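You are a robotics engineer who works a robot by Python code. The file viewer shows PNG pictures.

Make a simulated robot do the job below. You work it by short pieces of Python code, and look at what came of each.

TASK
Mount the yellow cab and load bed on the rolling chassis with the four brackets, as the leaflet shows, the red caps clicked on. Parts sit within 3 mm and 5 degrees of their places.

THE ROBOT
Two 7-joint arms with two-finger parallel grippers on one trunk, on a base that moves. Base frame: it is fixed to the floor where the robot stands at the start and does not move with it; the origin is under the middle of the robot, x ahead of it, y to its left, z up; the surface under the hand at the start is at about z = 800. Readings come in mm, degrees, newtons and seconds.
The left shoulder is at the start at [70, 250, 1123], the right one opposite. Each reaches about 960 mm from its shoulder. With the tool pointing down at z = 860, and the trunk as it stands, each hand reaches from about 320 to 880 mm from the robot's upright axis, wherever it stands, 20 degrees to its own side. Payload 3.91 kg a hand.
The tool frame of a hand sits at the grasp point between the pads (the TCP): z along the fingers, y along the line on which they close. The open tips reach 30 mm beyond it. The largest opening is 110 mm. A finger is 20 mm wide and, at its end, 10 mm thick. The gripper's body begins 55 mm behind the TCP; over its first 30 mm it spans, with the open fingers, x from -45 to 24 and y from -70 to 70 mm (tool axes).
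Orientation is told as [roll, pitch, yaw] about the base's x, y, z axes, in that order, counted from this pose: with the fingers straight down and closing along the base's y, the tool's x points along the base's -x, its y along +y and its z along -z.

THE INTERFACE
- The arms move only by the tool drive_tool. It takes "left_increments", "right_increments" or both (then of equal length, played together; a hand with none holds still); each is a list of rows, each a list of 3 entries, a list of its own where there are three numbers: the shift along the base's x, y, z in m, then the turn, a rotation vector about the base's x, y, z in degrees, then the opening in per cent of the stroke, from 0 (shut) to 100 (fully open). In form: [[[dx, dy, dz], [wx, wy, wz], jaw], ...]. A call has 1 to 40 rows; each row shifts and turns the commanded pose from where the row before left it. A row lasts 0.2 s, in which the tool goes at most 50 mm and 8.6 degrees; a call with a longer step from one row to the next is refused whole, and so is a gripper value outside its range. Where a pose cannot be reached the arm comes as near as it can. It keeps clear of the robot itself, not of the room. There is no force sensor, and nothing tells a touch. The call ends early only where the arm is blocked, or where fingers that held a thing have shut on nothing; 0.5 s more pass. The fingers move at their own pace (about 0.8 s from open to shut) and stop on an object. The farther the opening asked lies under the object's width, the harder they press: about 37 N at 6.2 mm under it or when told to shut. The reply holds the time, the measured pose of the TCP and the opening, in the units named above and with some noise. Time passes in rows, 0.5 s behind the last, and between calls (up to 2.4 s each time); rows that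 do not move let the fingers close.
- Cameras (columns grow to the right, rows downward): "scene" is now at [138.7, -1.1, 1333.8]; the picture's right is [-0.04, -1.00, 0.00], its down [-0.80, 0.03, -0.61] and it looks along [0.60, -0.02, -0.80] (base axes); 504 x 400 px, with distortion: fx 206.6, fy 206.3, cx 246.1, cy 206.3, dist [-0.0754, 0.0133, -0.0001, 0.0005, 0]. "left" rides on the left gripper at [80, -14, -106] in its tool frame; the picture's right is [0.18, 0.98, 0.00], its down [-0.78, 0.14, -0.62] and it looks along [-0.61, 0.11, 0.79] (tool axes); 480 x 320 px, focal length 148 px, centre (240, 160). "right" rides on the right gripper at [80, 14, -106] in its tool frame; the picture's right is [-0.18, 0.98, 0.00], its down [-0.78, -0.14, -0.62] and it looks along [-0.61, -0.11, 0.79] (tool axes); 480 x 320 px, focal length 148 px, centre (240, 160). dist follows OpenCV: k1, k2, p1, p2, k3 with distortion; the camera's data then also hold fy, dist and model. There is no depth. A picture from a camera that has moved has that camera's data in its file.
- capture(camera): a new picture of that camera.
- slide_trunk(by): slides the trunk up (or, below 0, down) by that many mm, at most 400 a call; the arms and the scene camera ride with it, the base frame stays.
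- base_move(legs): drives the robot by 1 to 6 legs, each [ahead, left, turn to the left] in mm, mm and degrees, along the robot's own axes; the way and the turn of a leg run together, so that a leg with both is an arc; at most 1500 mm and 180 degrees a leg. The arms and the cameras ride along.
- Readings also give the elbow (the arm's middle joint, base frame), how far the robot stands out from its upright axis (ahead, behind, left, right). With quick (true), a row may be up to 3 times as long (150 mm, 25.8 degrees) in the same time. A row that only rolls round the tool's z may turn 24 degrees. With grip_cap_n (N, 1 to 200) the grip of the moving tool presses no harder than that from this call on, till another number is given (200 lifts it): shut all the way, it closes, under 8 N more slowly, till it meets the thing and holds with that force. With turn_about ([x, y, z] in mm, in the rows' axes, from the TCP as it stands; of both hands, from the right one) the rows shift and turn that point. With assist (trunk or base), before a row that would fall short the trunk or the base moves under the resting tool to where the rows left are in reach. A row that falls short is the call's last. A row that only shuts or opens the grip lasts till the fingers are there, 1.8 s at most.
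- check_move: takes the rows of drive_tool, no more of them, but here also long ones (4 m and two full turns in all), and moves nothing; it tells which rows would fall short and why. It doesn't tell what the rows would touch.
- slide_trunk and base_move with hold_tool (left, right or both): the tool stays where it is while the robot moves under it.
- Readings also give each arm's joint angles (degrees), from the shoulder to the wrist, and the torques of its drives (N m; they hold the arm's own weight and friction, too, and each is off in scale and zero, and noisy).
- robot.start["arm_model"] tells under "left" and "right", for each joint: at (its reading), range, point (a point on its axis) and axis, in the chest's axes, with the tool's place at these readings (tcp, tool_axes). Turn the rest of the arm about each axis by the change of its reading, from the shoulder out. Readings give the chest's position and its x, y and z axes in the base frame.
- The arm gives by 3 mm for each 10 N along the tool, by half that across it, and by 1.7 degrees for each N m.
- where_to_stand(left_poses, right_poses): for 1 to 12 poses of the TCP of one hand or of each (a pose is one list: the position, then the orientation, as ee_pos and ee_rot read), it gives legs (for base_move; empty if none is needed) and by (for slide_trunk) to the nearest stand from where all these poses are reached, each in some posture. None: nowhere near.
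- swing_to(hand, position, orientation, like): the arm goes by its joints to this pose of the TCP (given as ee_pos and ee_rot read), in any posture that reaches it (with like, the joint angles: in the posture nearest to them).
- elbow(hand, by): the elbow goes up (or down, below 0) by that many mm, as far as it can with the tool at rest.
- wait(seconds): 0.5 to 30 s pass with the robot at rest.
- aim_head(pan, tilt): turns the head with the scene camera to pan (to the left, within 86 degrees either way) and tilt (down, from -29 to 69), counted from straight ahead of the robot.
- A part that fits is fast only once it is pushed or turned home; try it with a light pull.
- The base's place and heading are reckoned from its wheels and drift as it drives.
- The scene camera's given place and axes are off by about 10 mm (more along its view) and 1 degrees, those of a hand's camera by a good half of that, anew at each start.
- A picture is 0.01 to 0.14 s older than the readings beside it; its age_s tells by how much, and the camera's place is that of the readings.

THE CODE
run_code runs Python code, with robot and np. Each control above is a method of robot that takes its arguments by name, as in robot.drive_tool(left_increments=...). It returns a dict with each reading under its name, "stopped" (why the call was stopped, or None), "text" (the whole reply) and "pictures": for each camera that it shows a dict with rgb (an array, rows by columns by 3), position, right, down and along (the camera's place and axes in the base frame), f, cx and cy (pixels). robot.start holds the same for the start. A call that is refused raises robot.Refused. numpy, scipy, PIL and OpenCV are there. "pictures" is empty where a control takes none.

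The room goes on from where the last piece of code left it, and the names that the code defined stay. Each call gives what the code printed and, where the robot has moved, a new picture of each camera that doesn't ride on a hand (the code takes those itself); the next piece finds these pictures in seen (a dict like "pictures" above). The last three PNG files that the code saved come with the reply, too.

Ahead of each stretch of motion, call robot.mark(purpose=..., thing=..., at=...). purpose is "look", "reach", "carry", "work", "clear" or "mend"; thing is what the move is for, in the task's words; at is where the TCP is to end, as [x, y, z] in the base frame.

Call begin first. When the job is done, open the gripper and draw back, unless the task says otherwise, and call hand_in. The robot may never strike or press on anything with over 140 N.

Request:
begin()

```text
The code runs in /workdir/runs/start0.
t: 0.0
left_ee_pos: [415.6, 347.8, 1174.8]
left_ee_rot: [0.0, 0.1, 0.0]
left_width: 109.9
left_joint angles: [116.6, 68.2, -79.3, 118.4, 117.5, -115.3, 57.4]
left_joint torques: [14.77, -6.89, 7.8, -4.0, 0.14, 0.02, -0.03]
left_elbow: [216.3, 612.5, 1200.7]
right_ee_pos: [572.5, 36.4, 1118.7]
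right_ee_rot: [-0.1, 0.0, 0.1]
right_width: 110.1
right_joint angles: [96.5, 9.1, -70.2, 83.0, -86.0, 111.3, -104.2]
right_joint torques: [26.66, -1.05, 6.99, -2.8, -0.02, -0.05, 0.03]
right_elbow: [462.6, -292.3, 1175.7]
trunk travel left (down, up): [-558.0, 382.0]
robot x, y, heading: [3.3, 1.0, -0.2]
stands out: [621.0, 290.0, 692.0, 370.0]
chest position: [3.7, 2.1, 1121.2]
chest axes: [[1.0, 0.0, -0.0037], [0.0, 1.0, -0.0015], [0.0037, 0.0015, 1.0]]
head pan, tilt: [-2.2, 52.5]
at 0 s; pictures: scene
```

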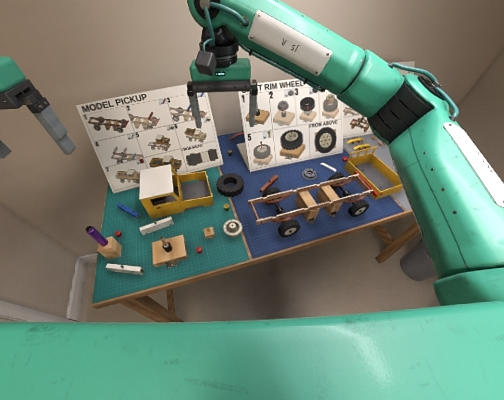

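```python
import cv2, pickle
from PIL import Image
print(robot.start.keys())
print(robot.start['arm_model'])
P={}
for c in ['scene','left','right']:
    r=robot.capture(camera=c)
    p=r['pictures'][c]; P[c]=p
    print(c,{k:v for k,v in p.items() if k!='rgb'})
    Image.fromarray(p['rgb']).resize((p['rgb'].shape[1]*3,p['rgb'].shape[0]*3),Image.LANCZOS).save(c+'.png')
print(r['text'])
```

```text
dict_keys(['stopped', 'text', 't', 'left_ee_pos', 'left_ee_rot', 'left_width', 'left_joint angles', 'left_joint torques', 'left_elbow', 'right_ee_pos', 'right_ee_rot', 'right_width', 'right_joint angles', 'right_joint torques', 'right_elbow', 'trunk travel left (down, up)', 'robot x, y, heading', 'stands out', 'chest position', 'chest axes', 'head pan, tilt', 'pictures', 'arm_model'])
{'left': {'at': [116.65, 68.24, -79.26, 118.41, 117.52, -115.26, 57.38], 'range': [[-66.0, 170.0], [-23.0, 147.0], [-147.0, 147.0], [2.0, 144.0], [-164.0, 164.0], [-115.0, 115.0], [-172.0, 172.0]], 'point': [[65.8, 172.7, 0.8], [65.8, 248.3, 1.0], [105.5, 359.7, 21.2], [212.7, 612.4, 80.1], [282.9, 534.9, 139.2], [404.8, 343.0, 246.9], [405.1, 343.1, 191.9]], 'axis': [[0.0, -1.0, -0.0015], [-0.4518, -0.0014, 0.8921], [-0.3307, -0.9285, -0.1689], [0.5983, -0.0679, -0.7984], [-0.4846, 0.7629, -0.428], [-0.8424, -0.5389, -0.0067], [-0.0065, -0.0023, 1.0]], 'slides': [False, False, False, False, False, False, False], 'tcp': [406.0, 343.4, 56.9], 'tool_axes': [[-1.0, 0.0003, -0.0065], [0.0003, 1.0, 0.0023], [0.0065, 0.0023, -1.0]]}, 'right': {'at': [96.5, 9.09, -70.19, 83.01, -85.96, 111.31, -104.21], 'range': [[-66.0, 170.0], [-23.0, 147.0], [-147.0, 147.0], [2.0, 144.0], [-164.0, 164.0], [-115.0, 115.0], [-172.0, 172.0]], 'point': [[65.8, -176.1, 0.3], [65.9, -251.7, 0.2], [183.5, -270.7, 14.0], [460.3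, -296.4, 53.4], [506.3, -195.0, 98.2], [563.3, 32.0, 190.5], [563.6, 32.1, 135.5]], 'axis': [[0.0, -1.0, -0.0015], [0.1169, 0.0015, -0.9931], [0.9807, -0.1582, 0.1152], [-0.1632, -0.3361, 0.9276], [0.2265, 0.9023, 0.3668], [-0.9693, 0.2457, -0.0057], [0.0064, 0.0021, -1.0]], 'slides': [False, False, False, False, False, False, False], 'tcp': [564.5, 32.4, 0.5], 'tool_axes': [[-1.0, 0.0002, -0.0064], [0.0002, 1.0, 0.0021], [0.0064, 0.0021, -1.0]]}}
scene {'position': array([ 1.3870e+02, -1.1000e+00,  1.3338e+03]), 'right': array([-0.0378, -0.9993,  0.0017]), 'down': array([-0.7955,  0.0291, -0.6052]), 'along': array([ 0.6048, -0.0242, -0.796 ]), 'f': 206.6, 'cx': 246.1, 'cy': 206.3, 'fy': 206.3, 'dist': array([-0.0754,  0.0133, -0.0001,  0.0005,  0.    ]), 'model': 'radial', 'age_s': 0.043}
left {'position': array([ 334.2,  332.2, 1280.8]), 'right': array([-0.1775,  0.9841, -0.003 ]), 'down': array([0.777 , 0.142 , 0.6133]), 'along': array([ 0.604 ,  0.1066, -0.7899]), 'f': 148.0, 'cx': 240.0, 'cy': 160.0, 'age_s': 0.043}
right {'position': array([ 493.7,   51.4, 1224. ]), 'right': array([ 0.1778,  0.9841, -0.0012]), 'down': array([ 0.777 , -0.1397,  0.6137]), 'along': array([ 0.6038, -0.1101, -0.7895]), 'f': 148.0, 'cx': 240.0, 'cy': 160.0, 'age_s': 0.018}
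taken
at 0 s; pictures: scene.png, left.png, right.png
```

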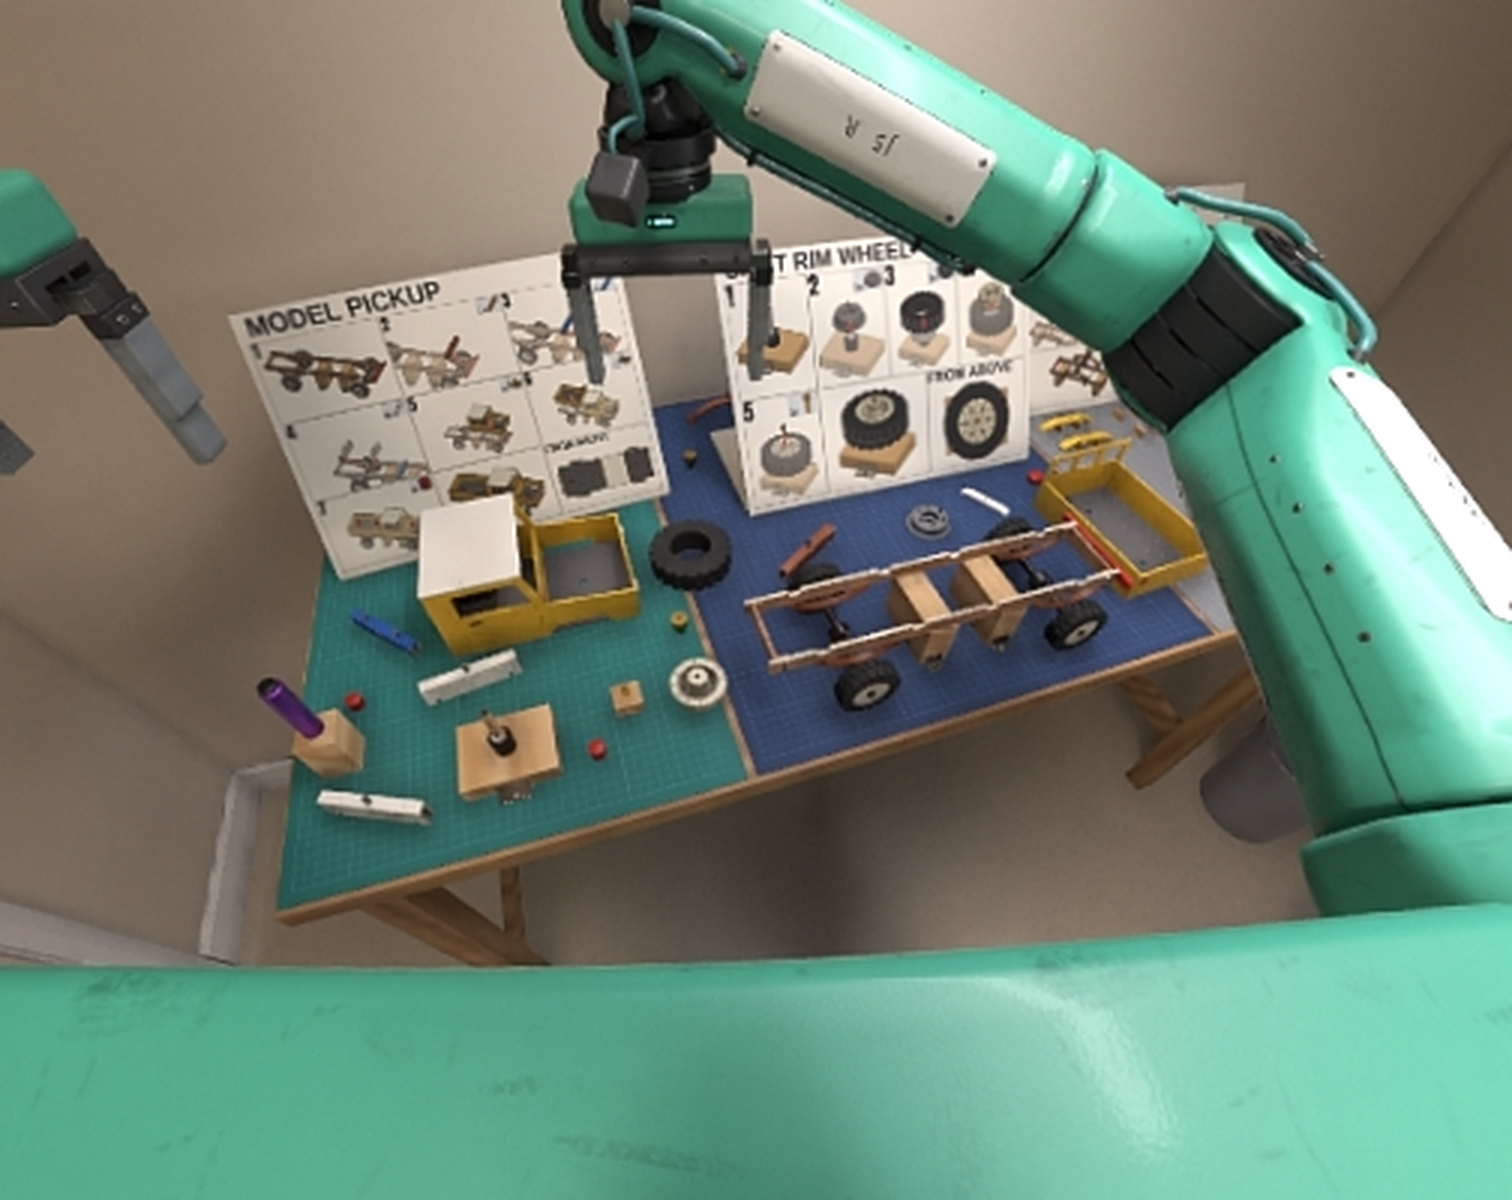

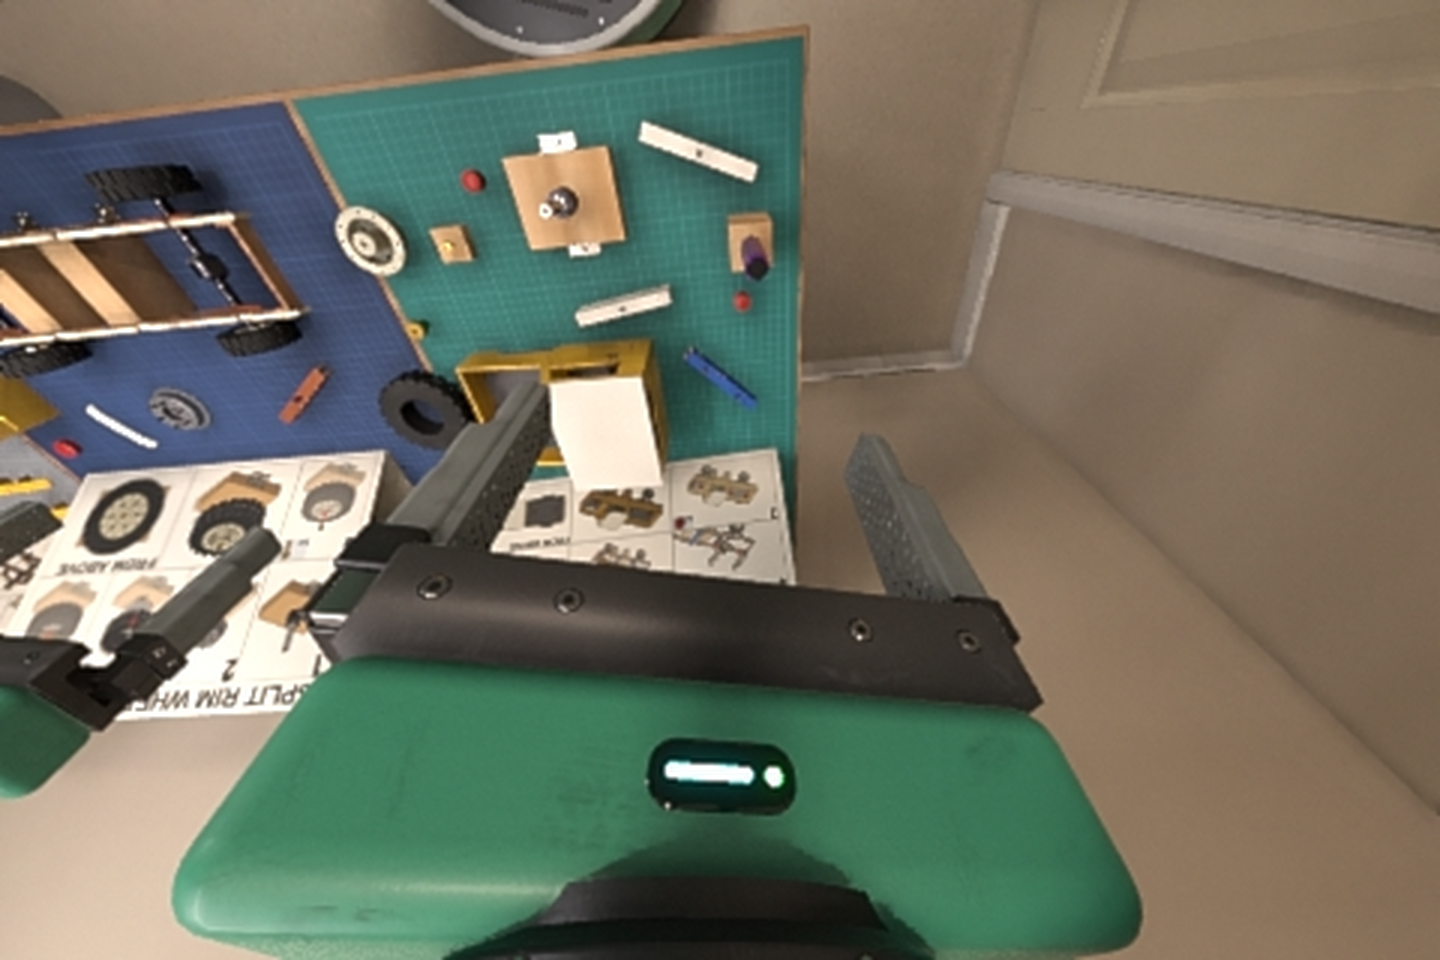

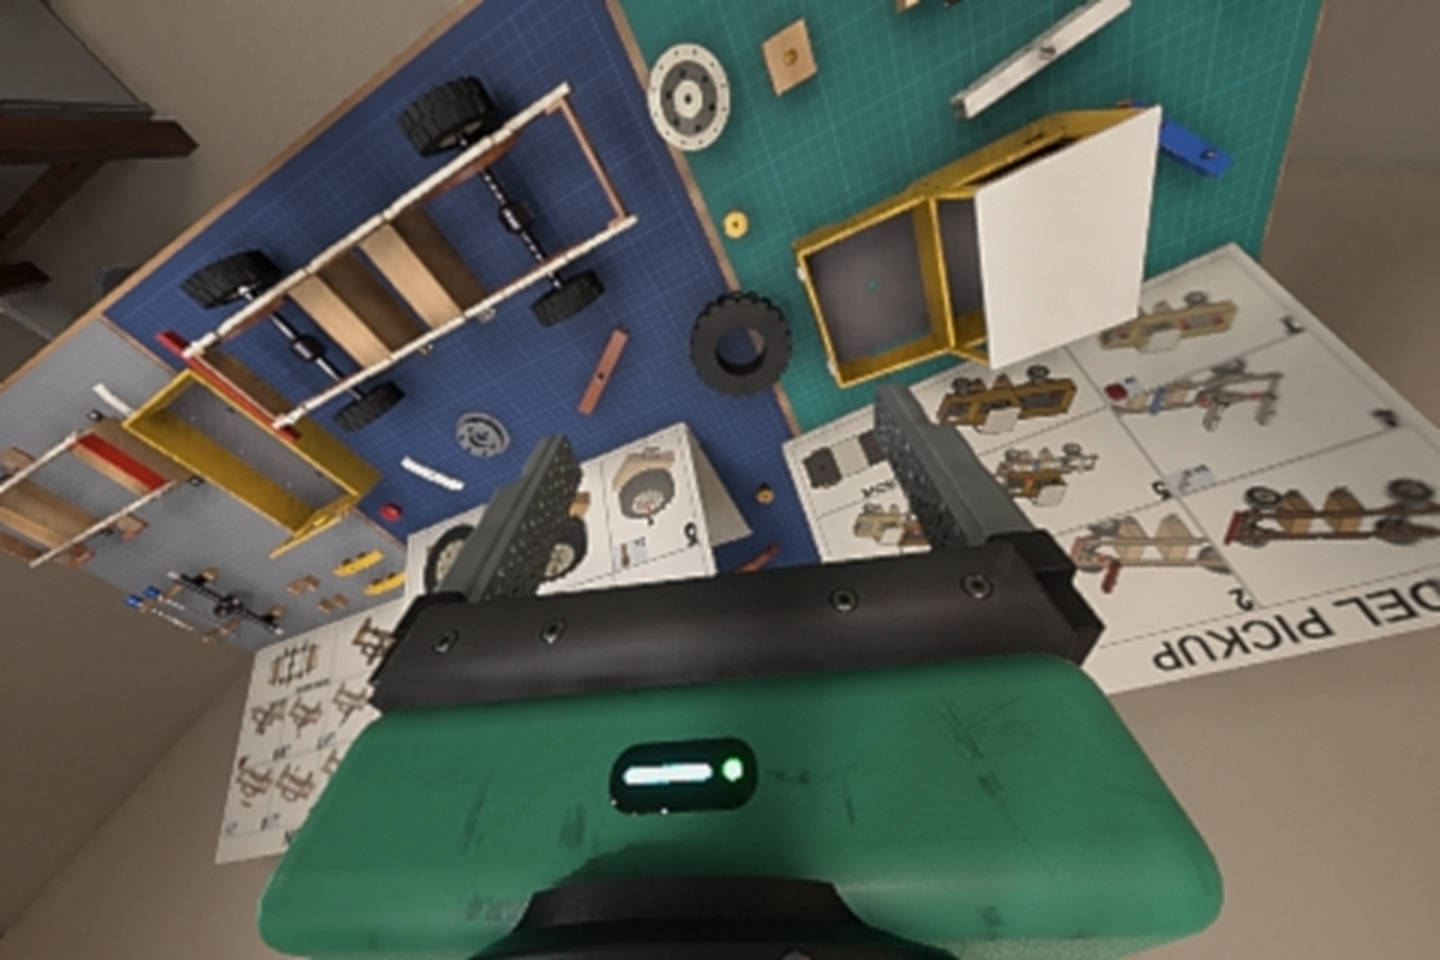

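```python
def cap(c,n=6):
    ims=[]
    for i in range(n):
        r=robot.capture(camera=c); p=r['pictures'][c]; ims.append(p['rgb'].astype(float))
    p=dict(p); p['rgb']=np.clip(np.mean(ims,0),0,255).astype(np.uint8); p['std']=np.std(ims,0).mean()
    return p
def crop(p,x0,y0,x1,y1,s,name,rot=0,grid=False):
    im=Image.fromarray(p['rgb'][y0:y1,x0:x1]).resize(((x1-x0)*s,(y1-y0)*s),Image.BICUBIC)
    if grid:
        a=np.array(im)
        st=10 if s>=6 else 20
        for x in range((x0//st+1)*st,x1,st):
            X=int((x-x0+.5)*s); cv2.line(a,(X,0),(X,10),(255,255,0),1); cv2.putText(a,str(x),(X-12,22),0,0.4,(255,255,0),1)
        for y in range((y0//st+1)*st,y1,st):
            Y=int((y-y0+.5)*s); cv2.line(a,(0,Y),(10,Y),(255,255,0),1); cv2.putText(a,str(y),(12,Y+4),0,0.4,(255,255,0),1)
        im=Image.fromarray(a)
    if rot: im=im.rotate(rot,expand=True)
    im.save(name)
S0=cap('scene',10); L0=cap('left',10); R0=cap('right',10)
print(S0['std'],L0['std'],R0['std'])
crop(S0,70,75,230,200,9,'a.png')
crop(R0,250,70,480,240,6,'b.png',180)
crop(S0,230,120,430,260,7,'c.png')
```

```text
0.7412924269152605 5.485608430695601 4.370891068833961
at 0 s; pictures: a.png, b.png, c.png
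```

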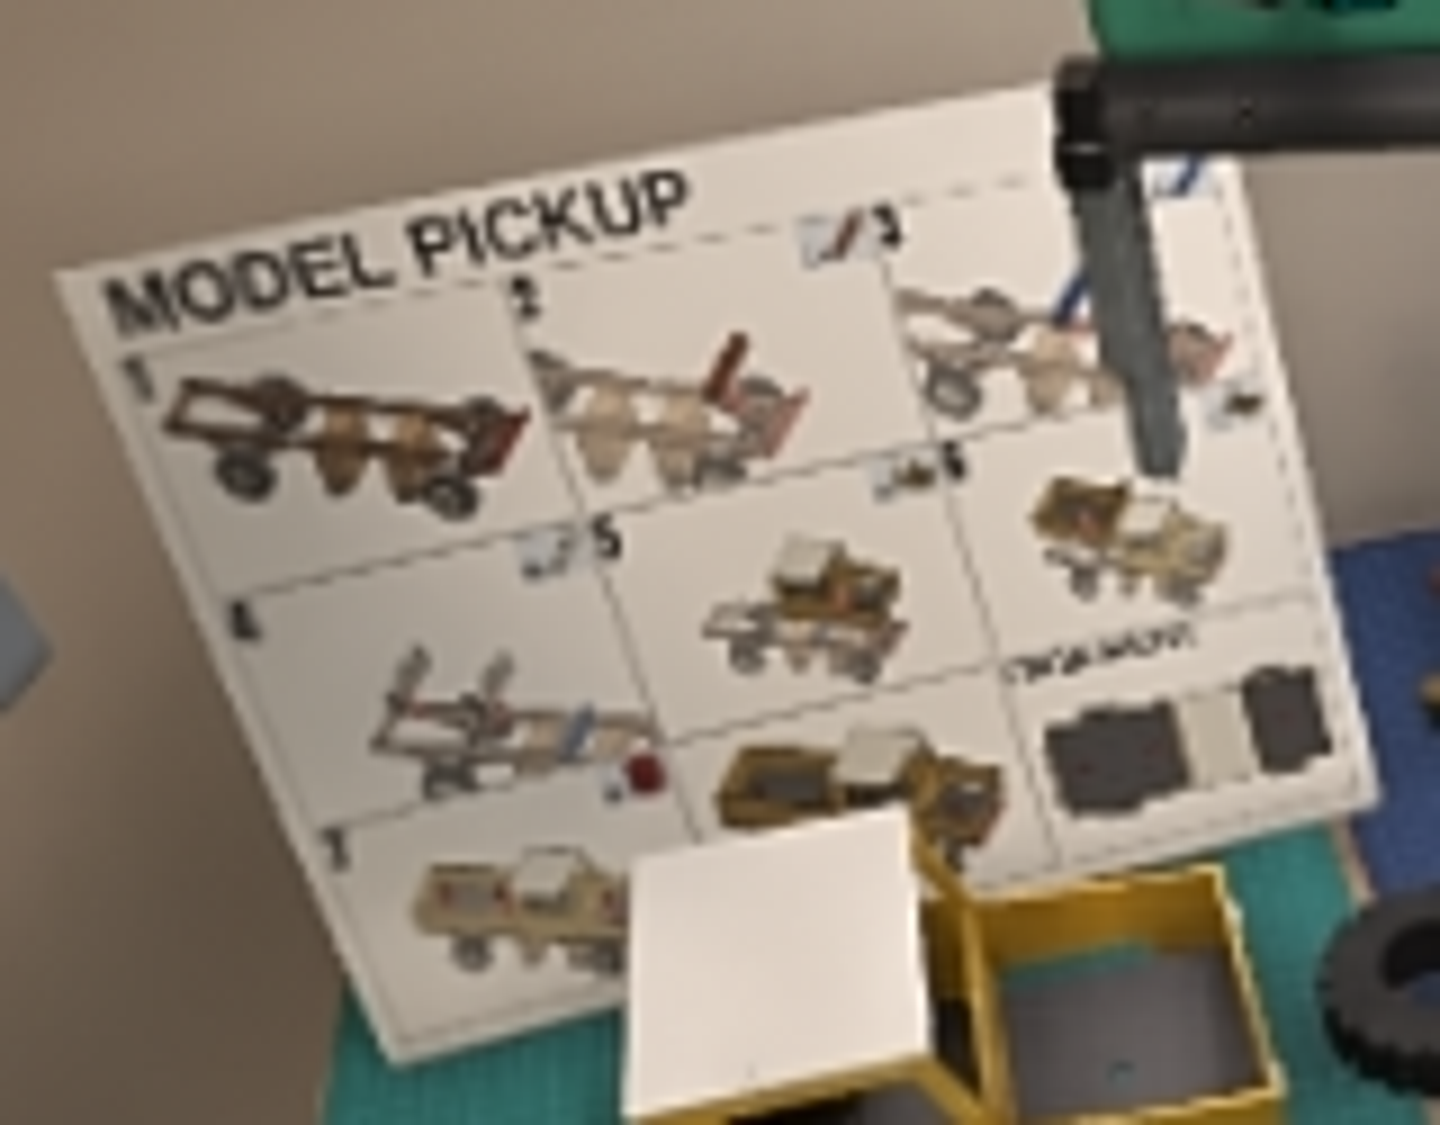

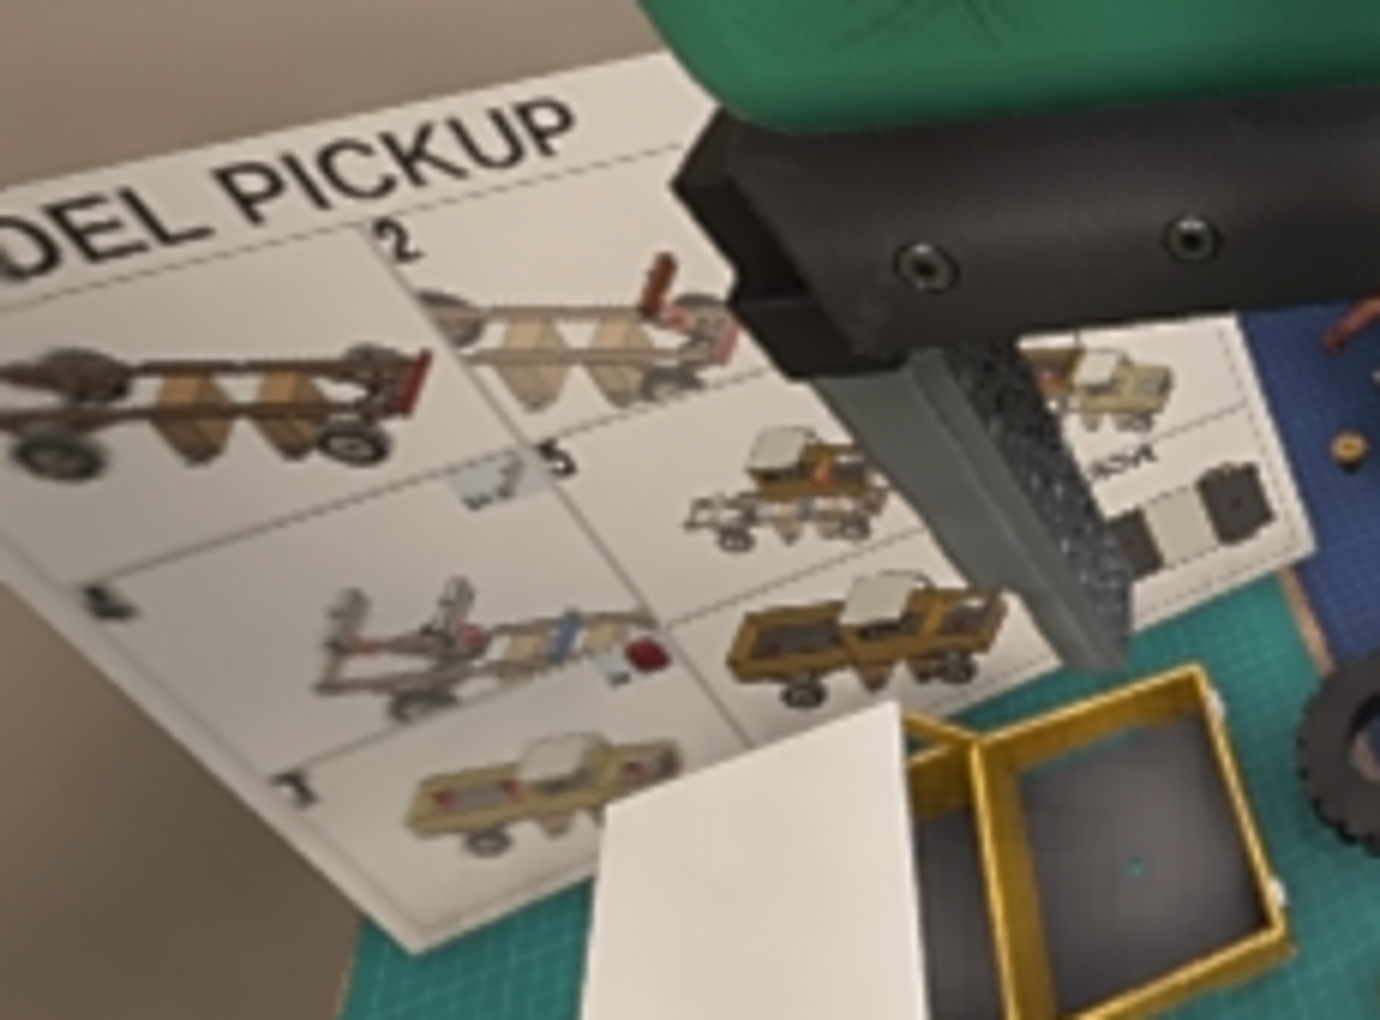

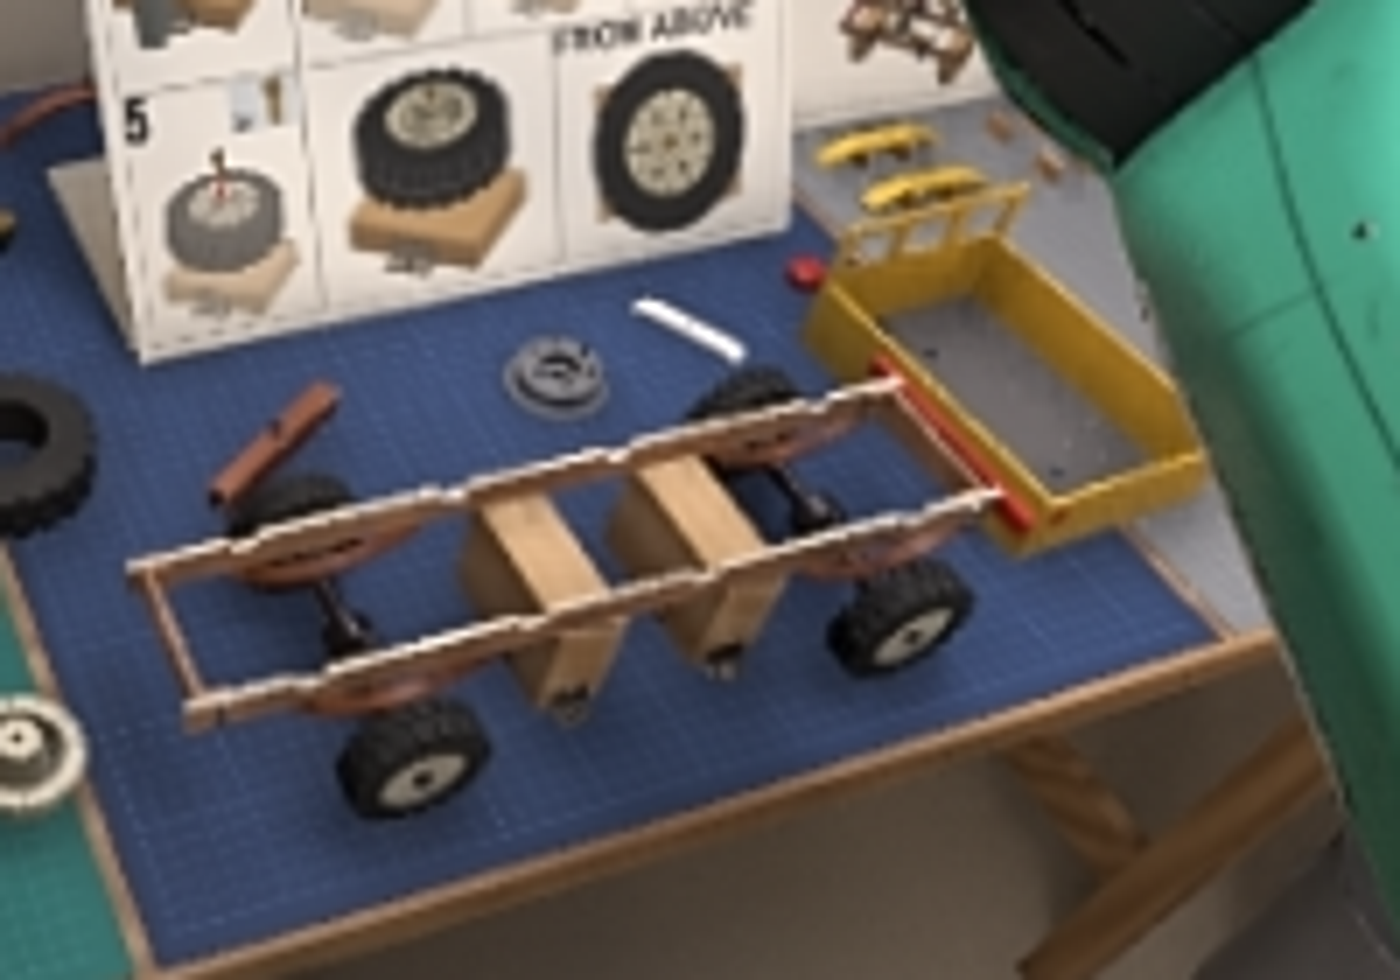

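```python
from scipy.spatial.transform import Rotation as Rot
from scipy.optimize import least_squares
def camR(p):
    M=np.array([p['right'],p['down'],p['along']],float)
    U,_,Vt=np.linalg.svd(M); return U@Vt
def proj(p,X):
    X=np.asarray(X,float); Y=(X-np.asarray(p['position']))@camR(p).T
    x=Y[...,0]/Y[...,2]; y=Y[...,1]/Y[...,2]
    if 'dist' in p:
        k1,k2,p1,p2,k3=p['dist']; r2=x*x+y*y; k=1+k1*r2+k2*r2**2+k3*r2**3
        x,y=x*k+2*p1*x*y+p2*(r2+2*x*x), y*k+p1*(r2+2*y*y)+2*p2*x*y
    u=p['f']*x+p['cx']; v=p.get('fy',p['f'])*y+p['cy']
    u=np.where(Y[...,2]>0,u,-1e4)
    return np.stack([u,v],-1)
def ray(p,uv):
    K=np.array([[p['f'],0,p['cx']],[0,p.get('fy',p['f']),p['cy']],[0,0,1.]])
    q=cv2.undistortPointsIter(np.array([[uv]],float),K,np.array(p.get('dist',np.zeros(5)),float),None,None,(3,50,1e-9))[0,0]
    d=camR(p).T@np.array([q[0],q[1],1.]); return d/np.linalg.norm(d)
def onz(p,uv,z):
    d=ray(p,uv); o=np.asarray(p['position'],float); return o+d*(z-o[2])/d[2]
def tri(obs):
    A=np.zeros((3,3));b=np.zeros(3)
    for p,uv in obs:
        d=ray(p,uv); M=np.eye(3)-np.outer(d,d); A+=M; b+=M@np.asarray(p['position'])
    X=np.linalg.solve(A,b); return X,[np.round(proj(p,X)-uv,1) for p,uv in obs]
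def ortho(p,x0,x1,y0,y1,z,s=2,name=None,step=50):
    # picture: up = +x, left = +y
    xs=x1-(np.arange(int((x1-x0)*s))+.5)/s; ys=y1-(np.arange(int((y1-y0)*s))+.5)/s
    X=np.stack(list(np.meshgrid(xs,ys,indexing='ij'))+[np.full((len(xs),len(ys)),z)],-1)
    uv=proj(p,X).astype(np.float32)
    a=cv2.remap(p['rgb'],uv[...,0],uv[...,1],cv2.INTER_CUBIC)
    for x in range(int(np.ceil(x0/step))*step,int(x1),step):
        Y=int((x1-x)*s); cv2.putText(a,str(x),(2,Y+4),0,0.45,(255,255,0),1)
        for y in range(int(np.ceil(y0/step))*step,int(y1),step):
            Xx=int((y1-y)*s); cv2.drawMarker(a,(Xx,Y),(255,255,0),cv2.MARKER_CROSS,7,1)
    for y in range(int(np.ceil(y0/step))*step,int(y1),step):
        cv2.putText(a,str(y),(int((y1-y)*s)-14,12),0,0.45,(255,255,0),1)
    if name: Image.fromarray(a).save(name)
    return a
np.set_printoptions(precision=2,suppress=True,linewidth=150)
ortho(S0,200,900,-700,500,800,1.3,'a.png')
ortho(L0,200,900,-700,500,800,1.3,'b.png')
ortho(R0,200,900,-700,500,800,1.3,'c.png');
```

```text
at 0 s; pictures: a.png, b.png, c.png
```

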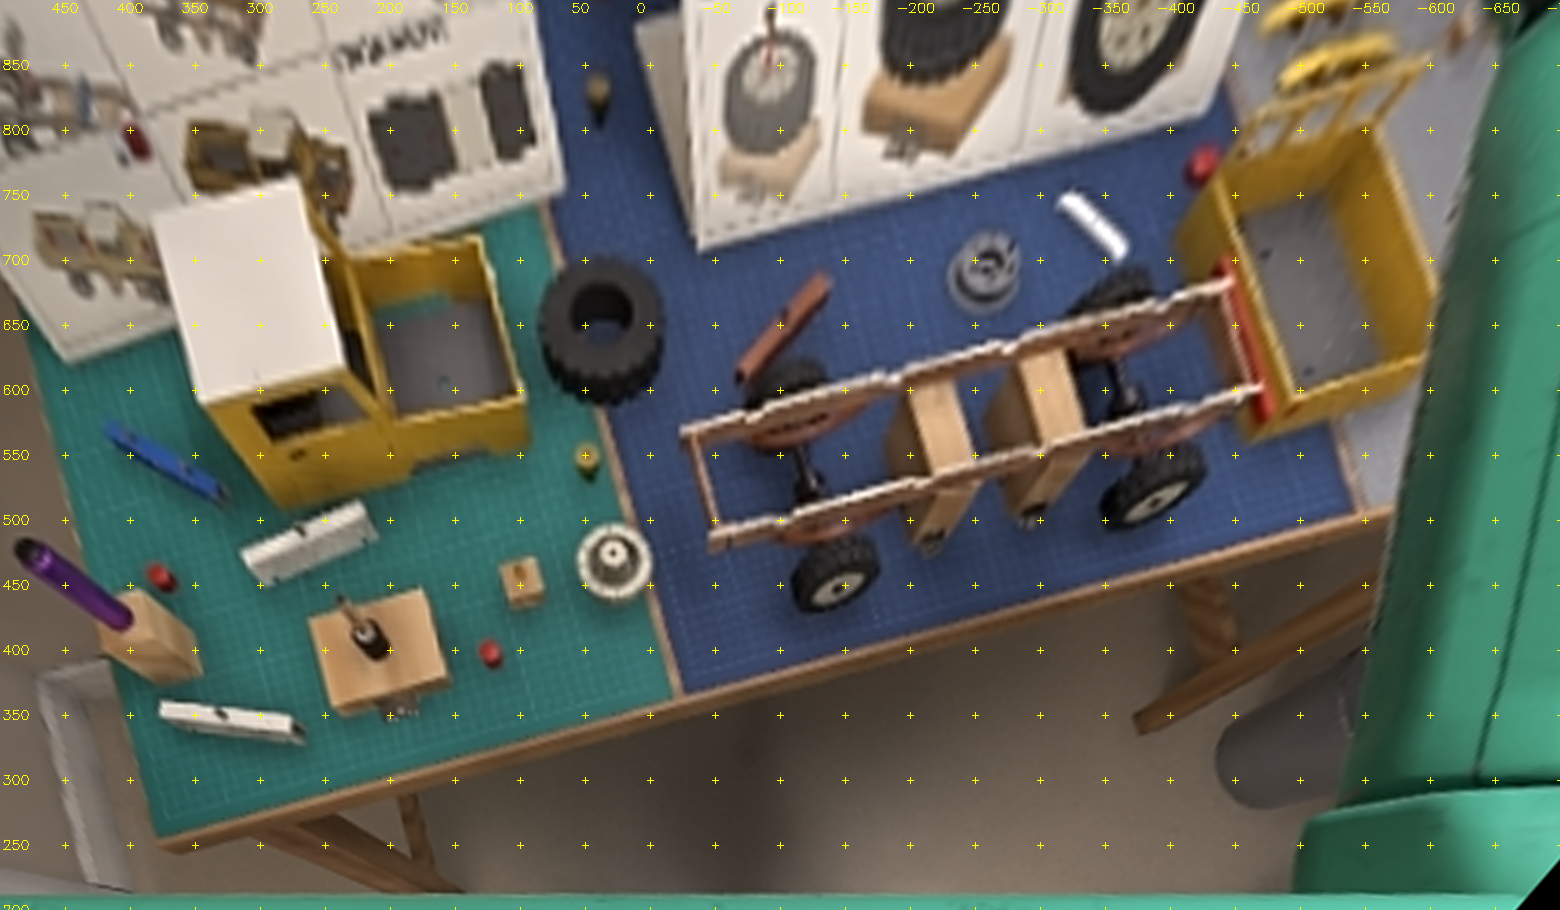

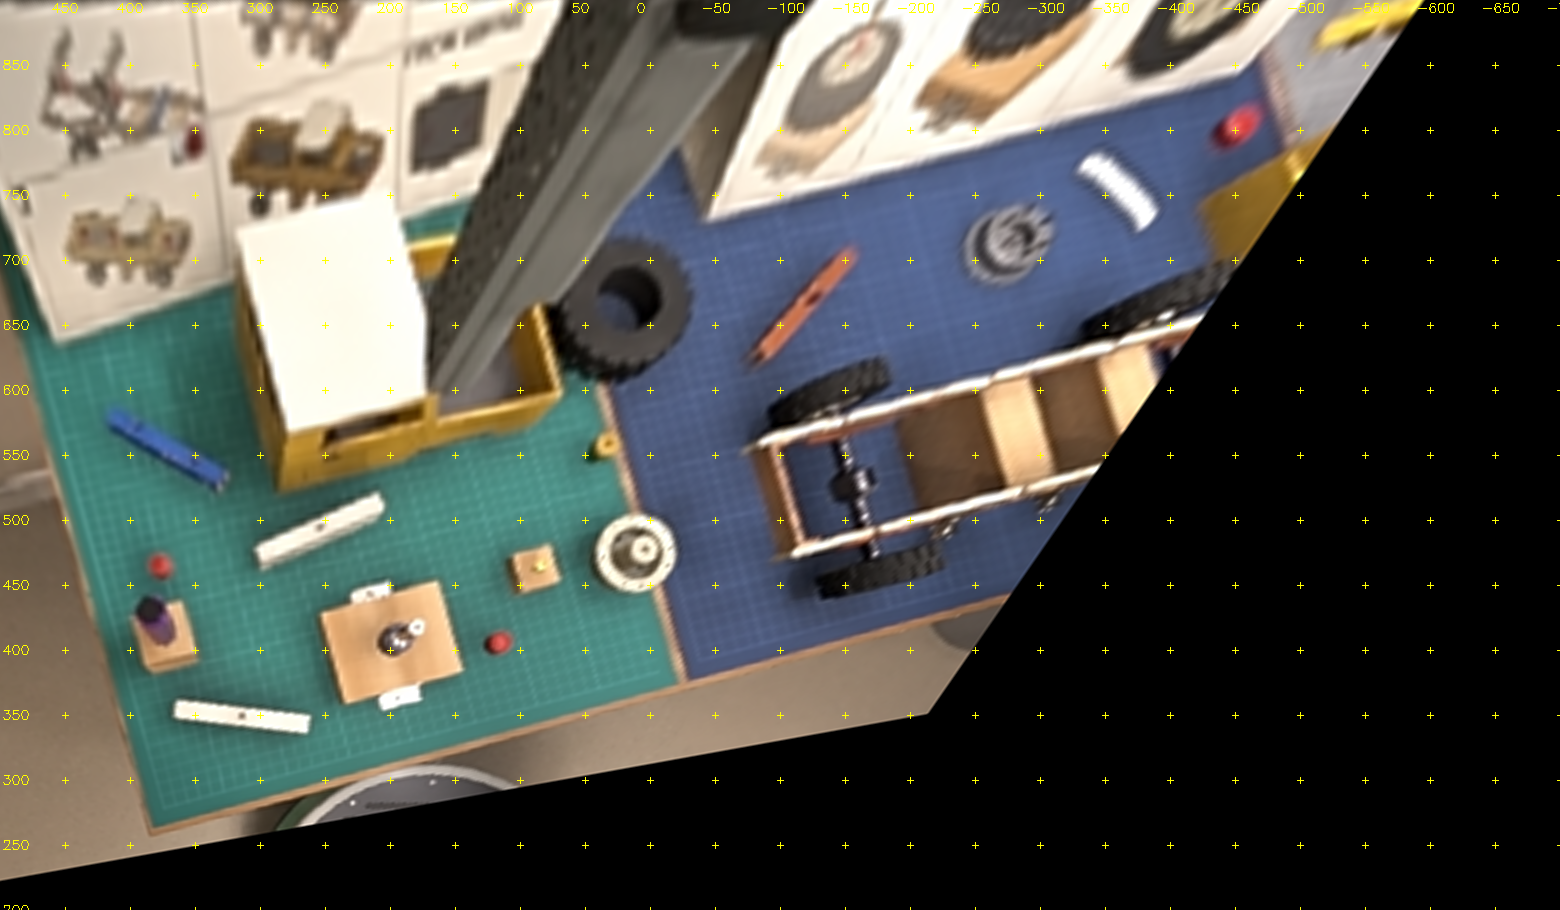

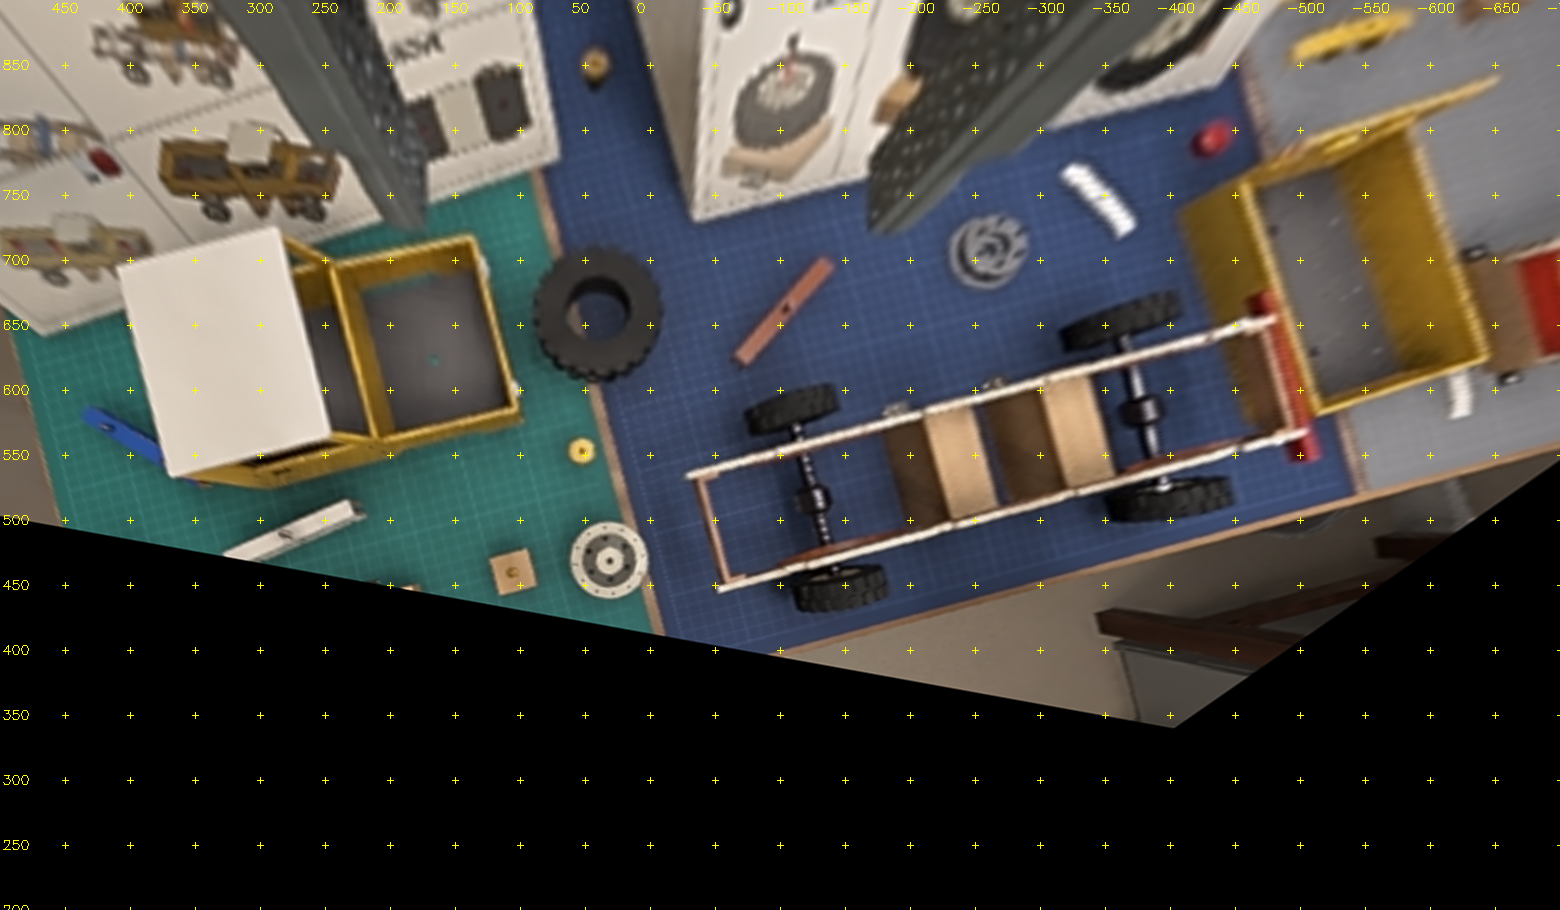

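```python
r=robot.capture(camera='right'); print(r.keys())
for i in range(5):
    r=robot.capture(camera='right'); p=r['pictures']['right']; print(p['position'],p['along']*100,p['right']*100,p['rgb'].mean())
crop(S0,80,150,260,290,8,'a.png',grid=True)
crop(L0,130,20,280,170,8,'b.png',grid=True)
crop(R0,20,10,230,200,6,'c.png',grid=True)
```

```text
dict_keys(['stopped', 'text', 'taken', 'pictures'])
[ 493.7   51.4 1224. ] [ 60.38 -11.01 -78.95] [17.78 98.41 -0.12] 87.62440972222223
[ 493.7   51.4 1224. ] [ 60.38 -11.01 -78.95] [17.78 98.41 -0.12] 103.02185763888889
[ 493.7   51.4 1224. ] [ 60.38 -11.01 -78.95] [17.78 98.41 -0.12] 100.71876519097222
[ 493.7   51.4 1224. ] [ 60.38 -11.01 -78.95] [17.78 98.41 -0.12] 94.01484809027778
[ 493.7   51.4 1224. ] [ 60.38 -11.01 -78.95] [17.78 98.41 -0.12] 96.77604817708334
at 0 s; pictures: a.png, b.png, c.png
```

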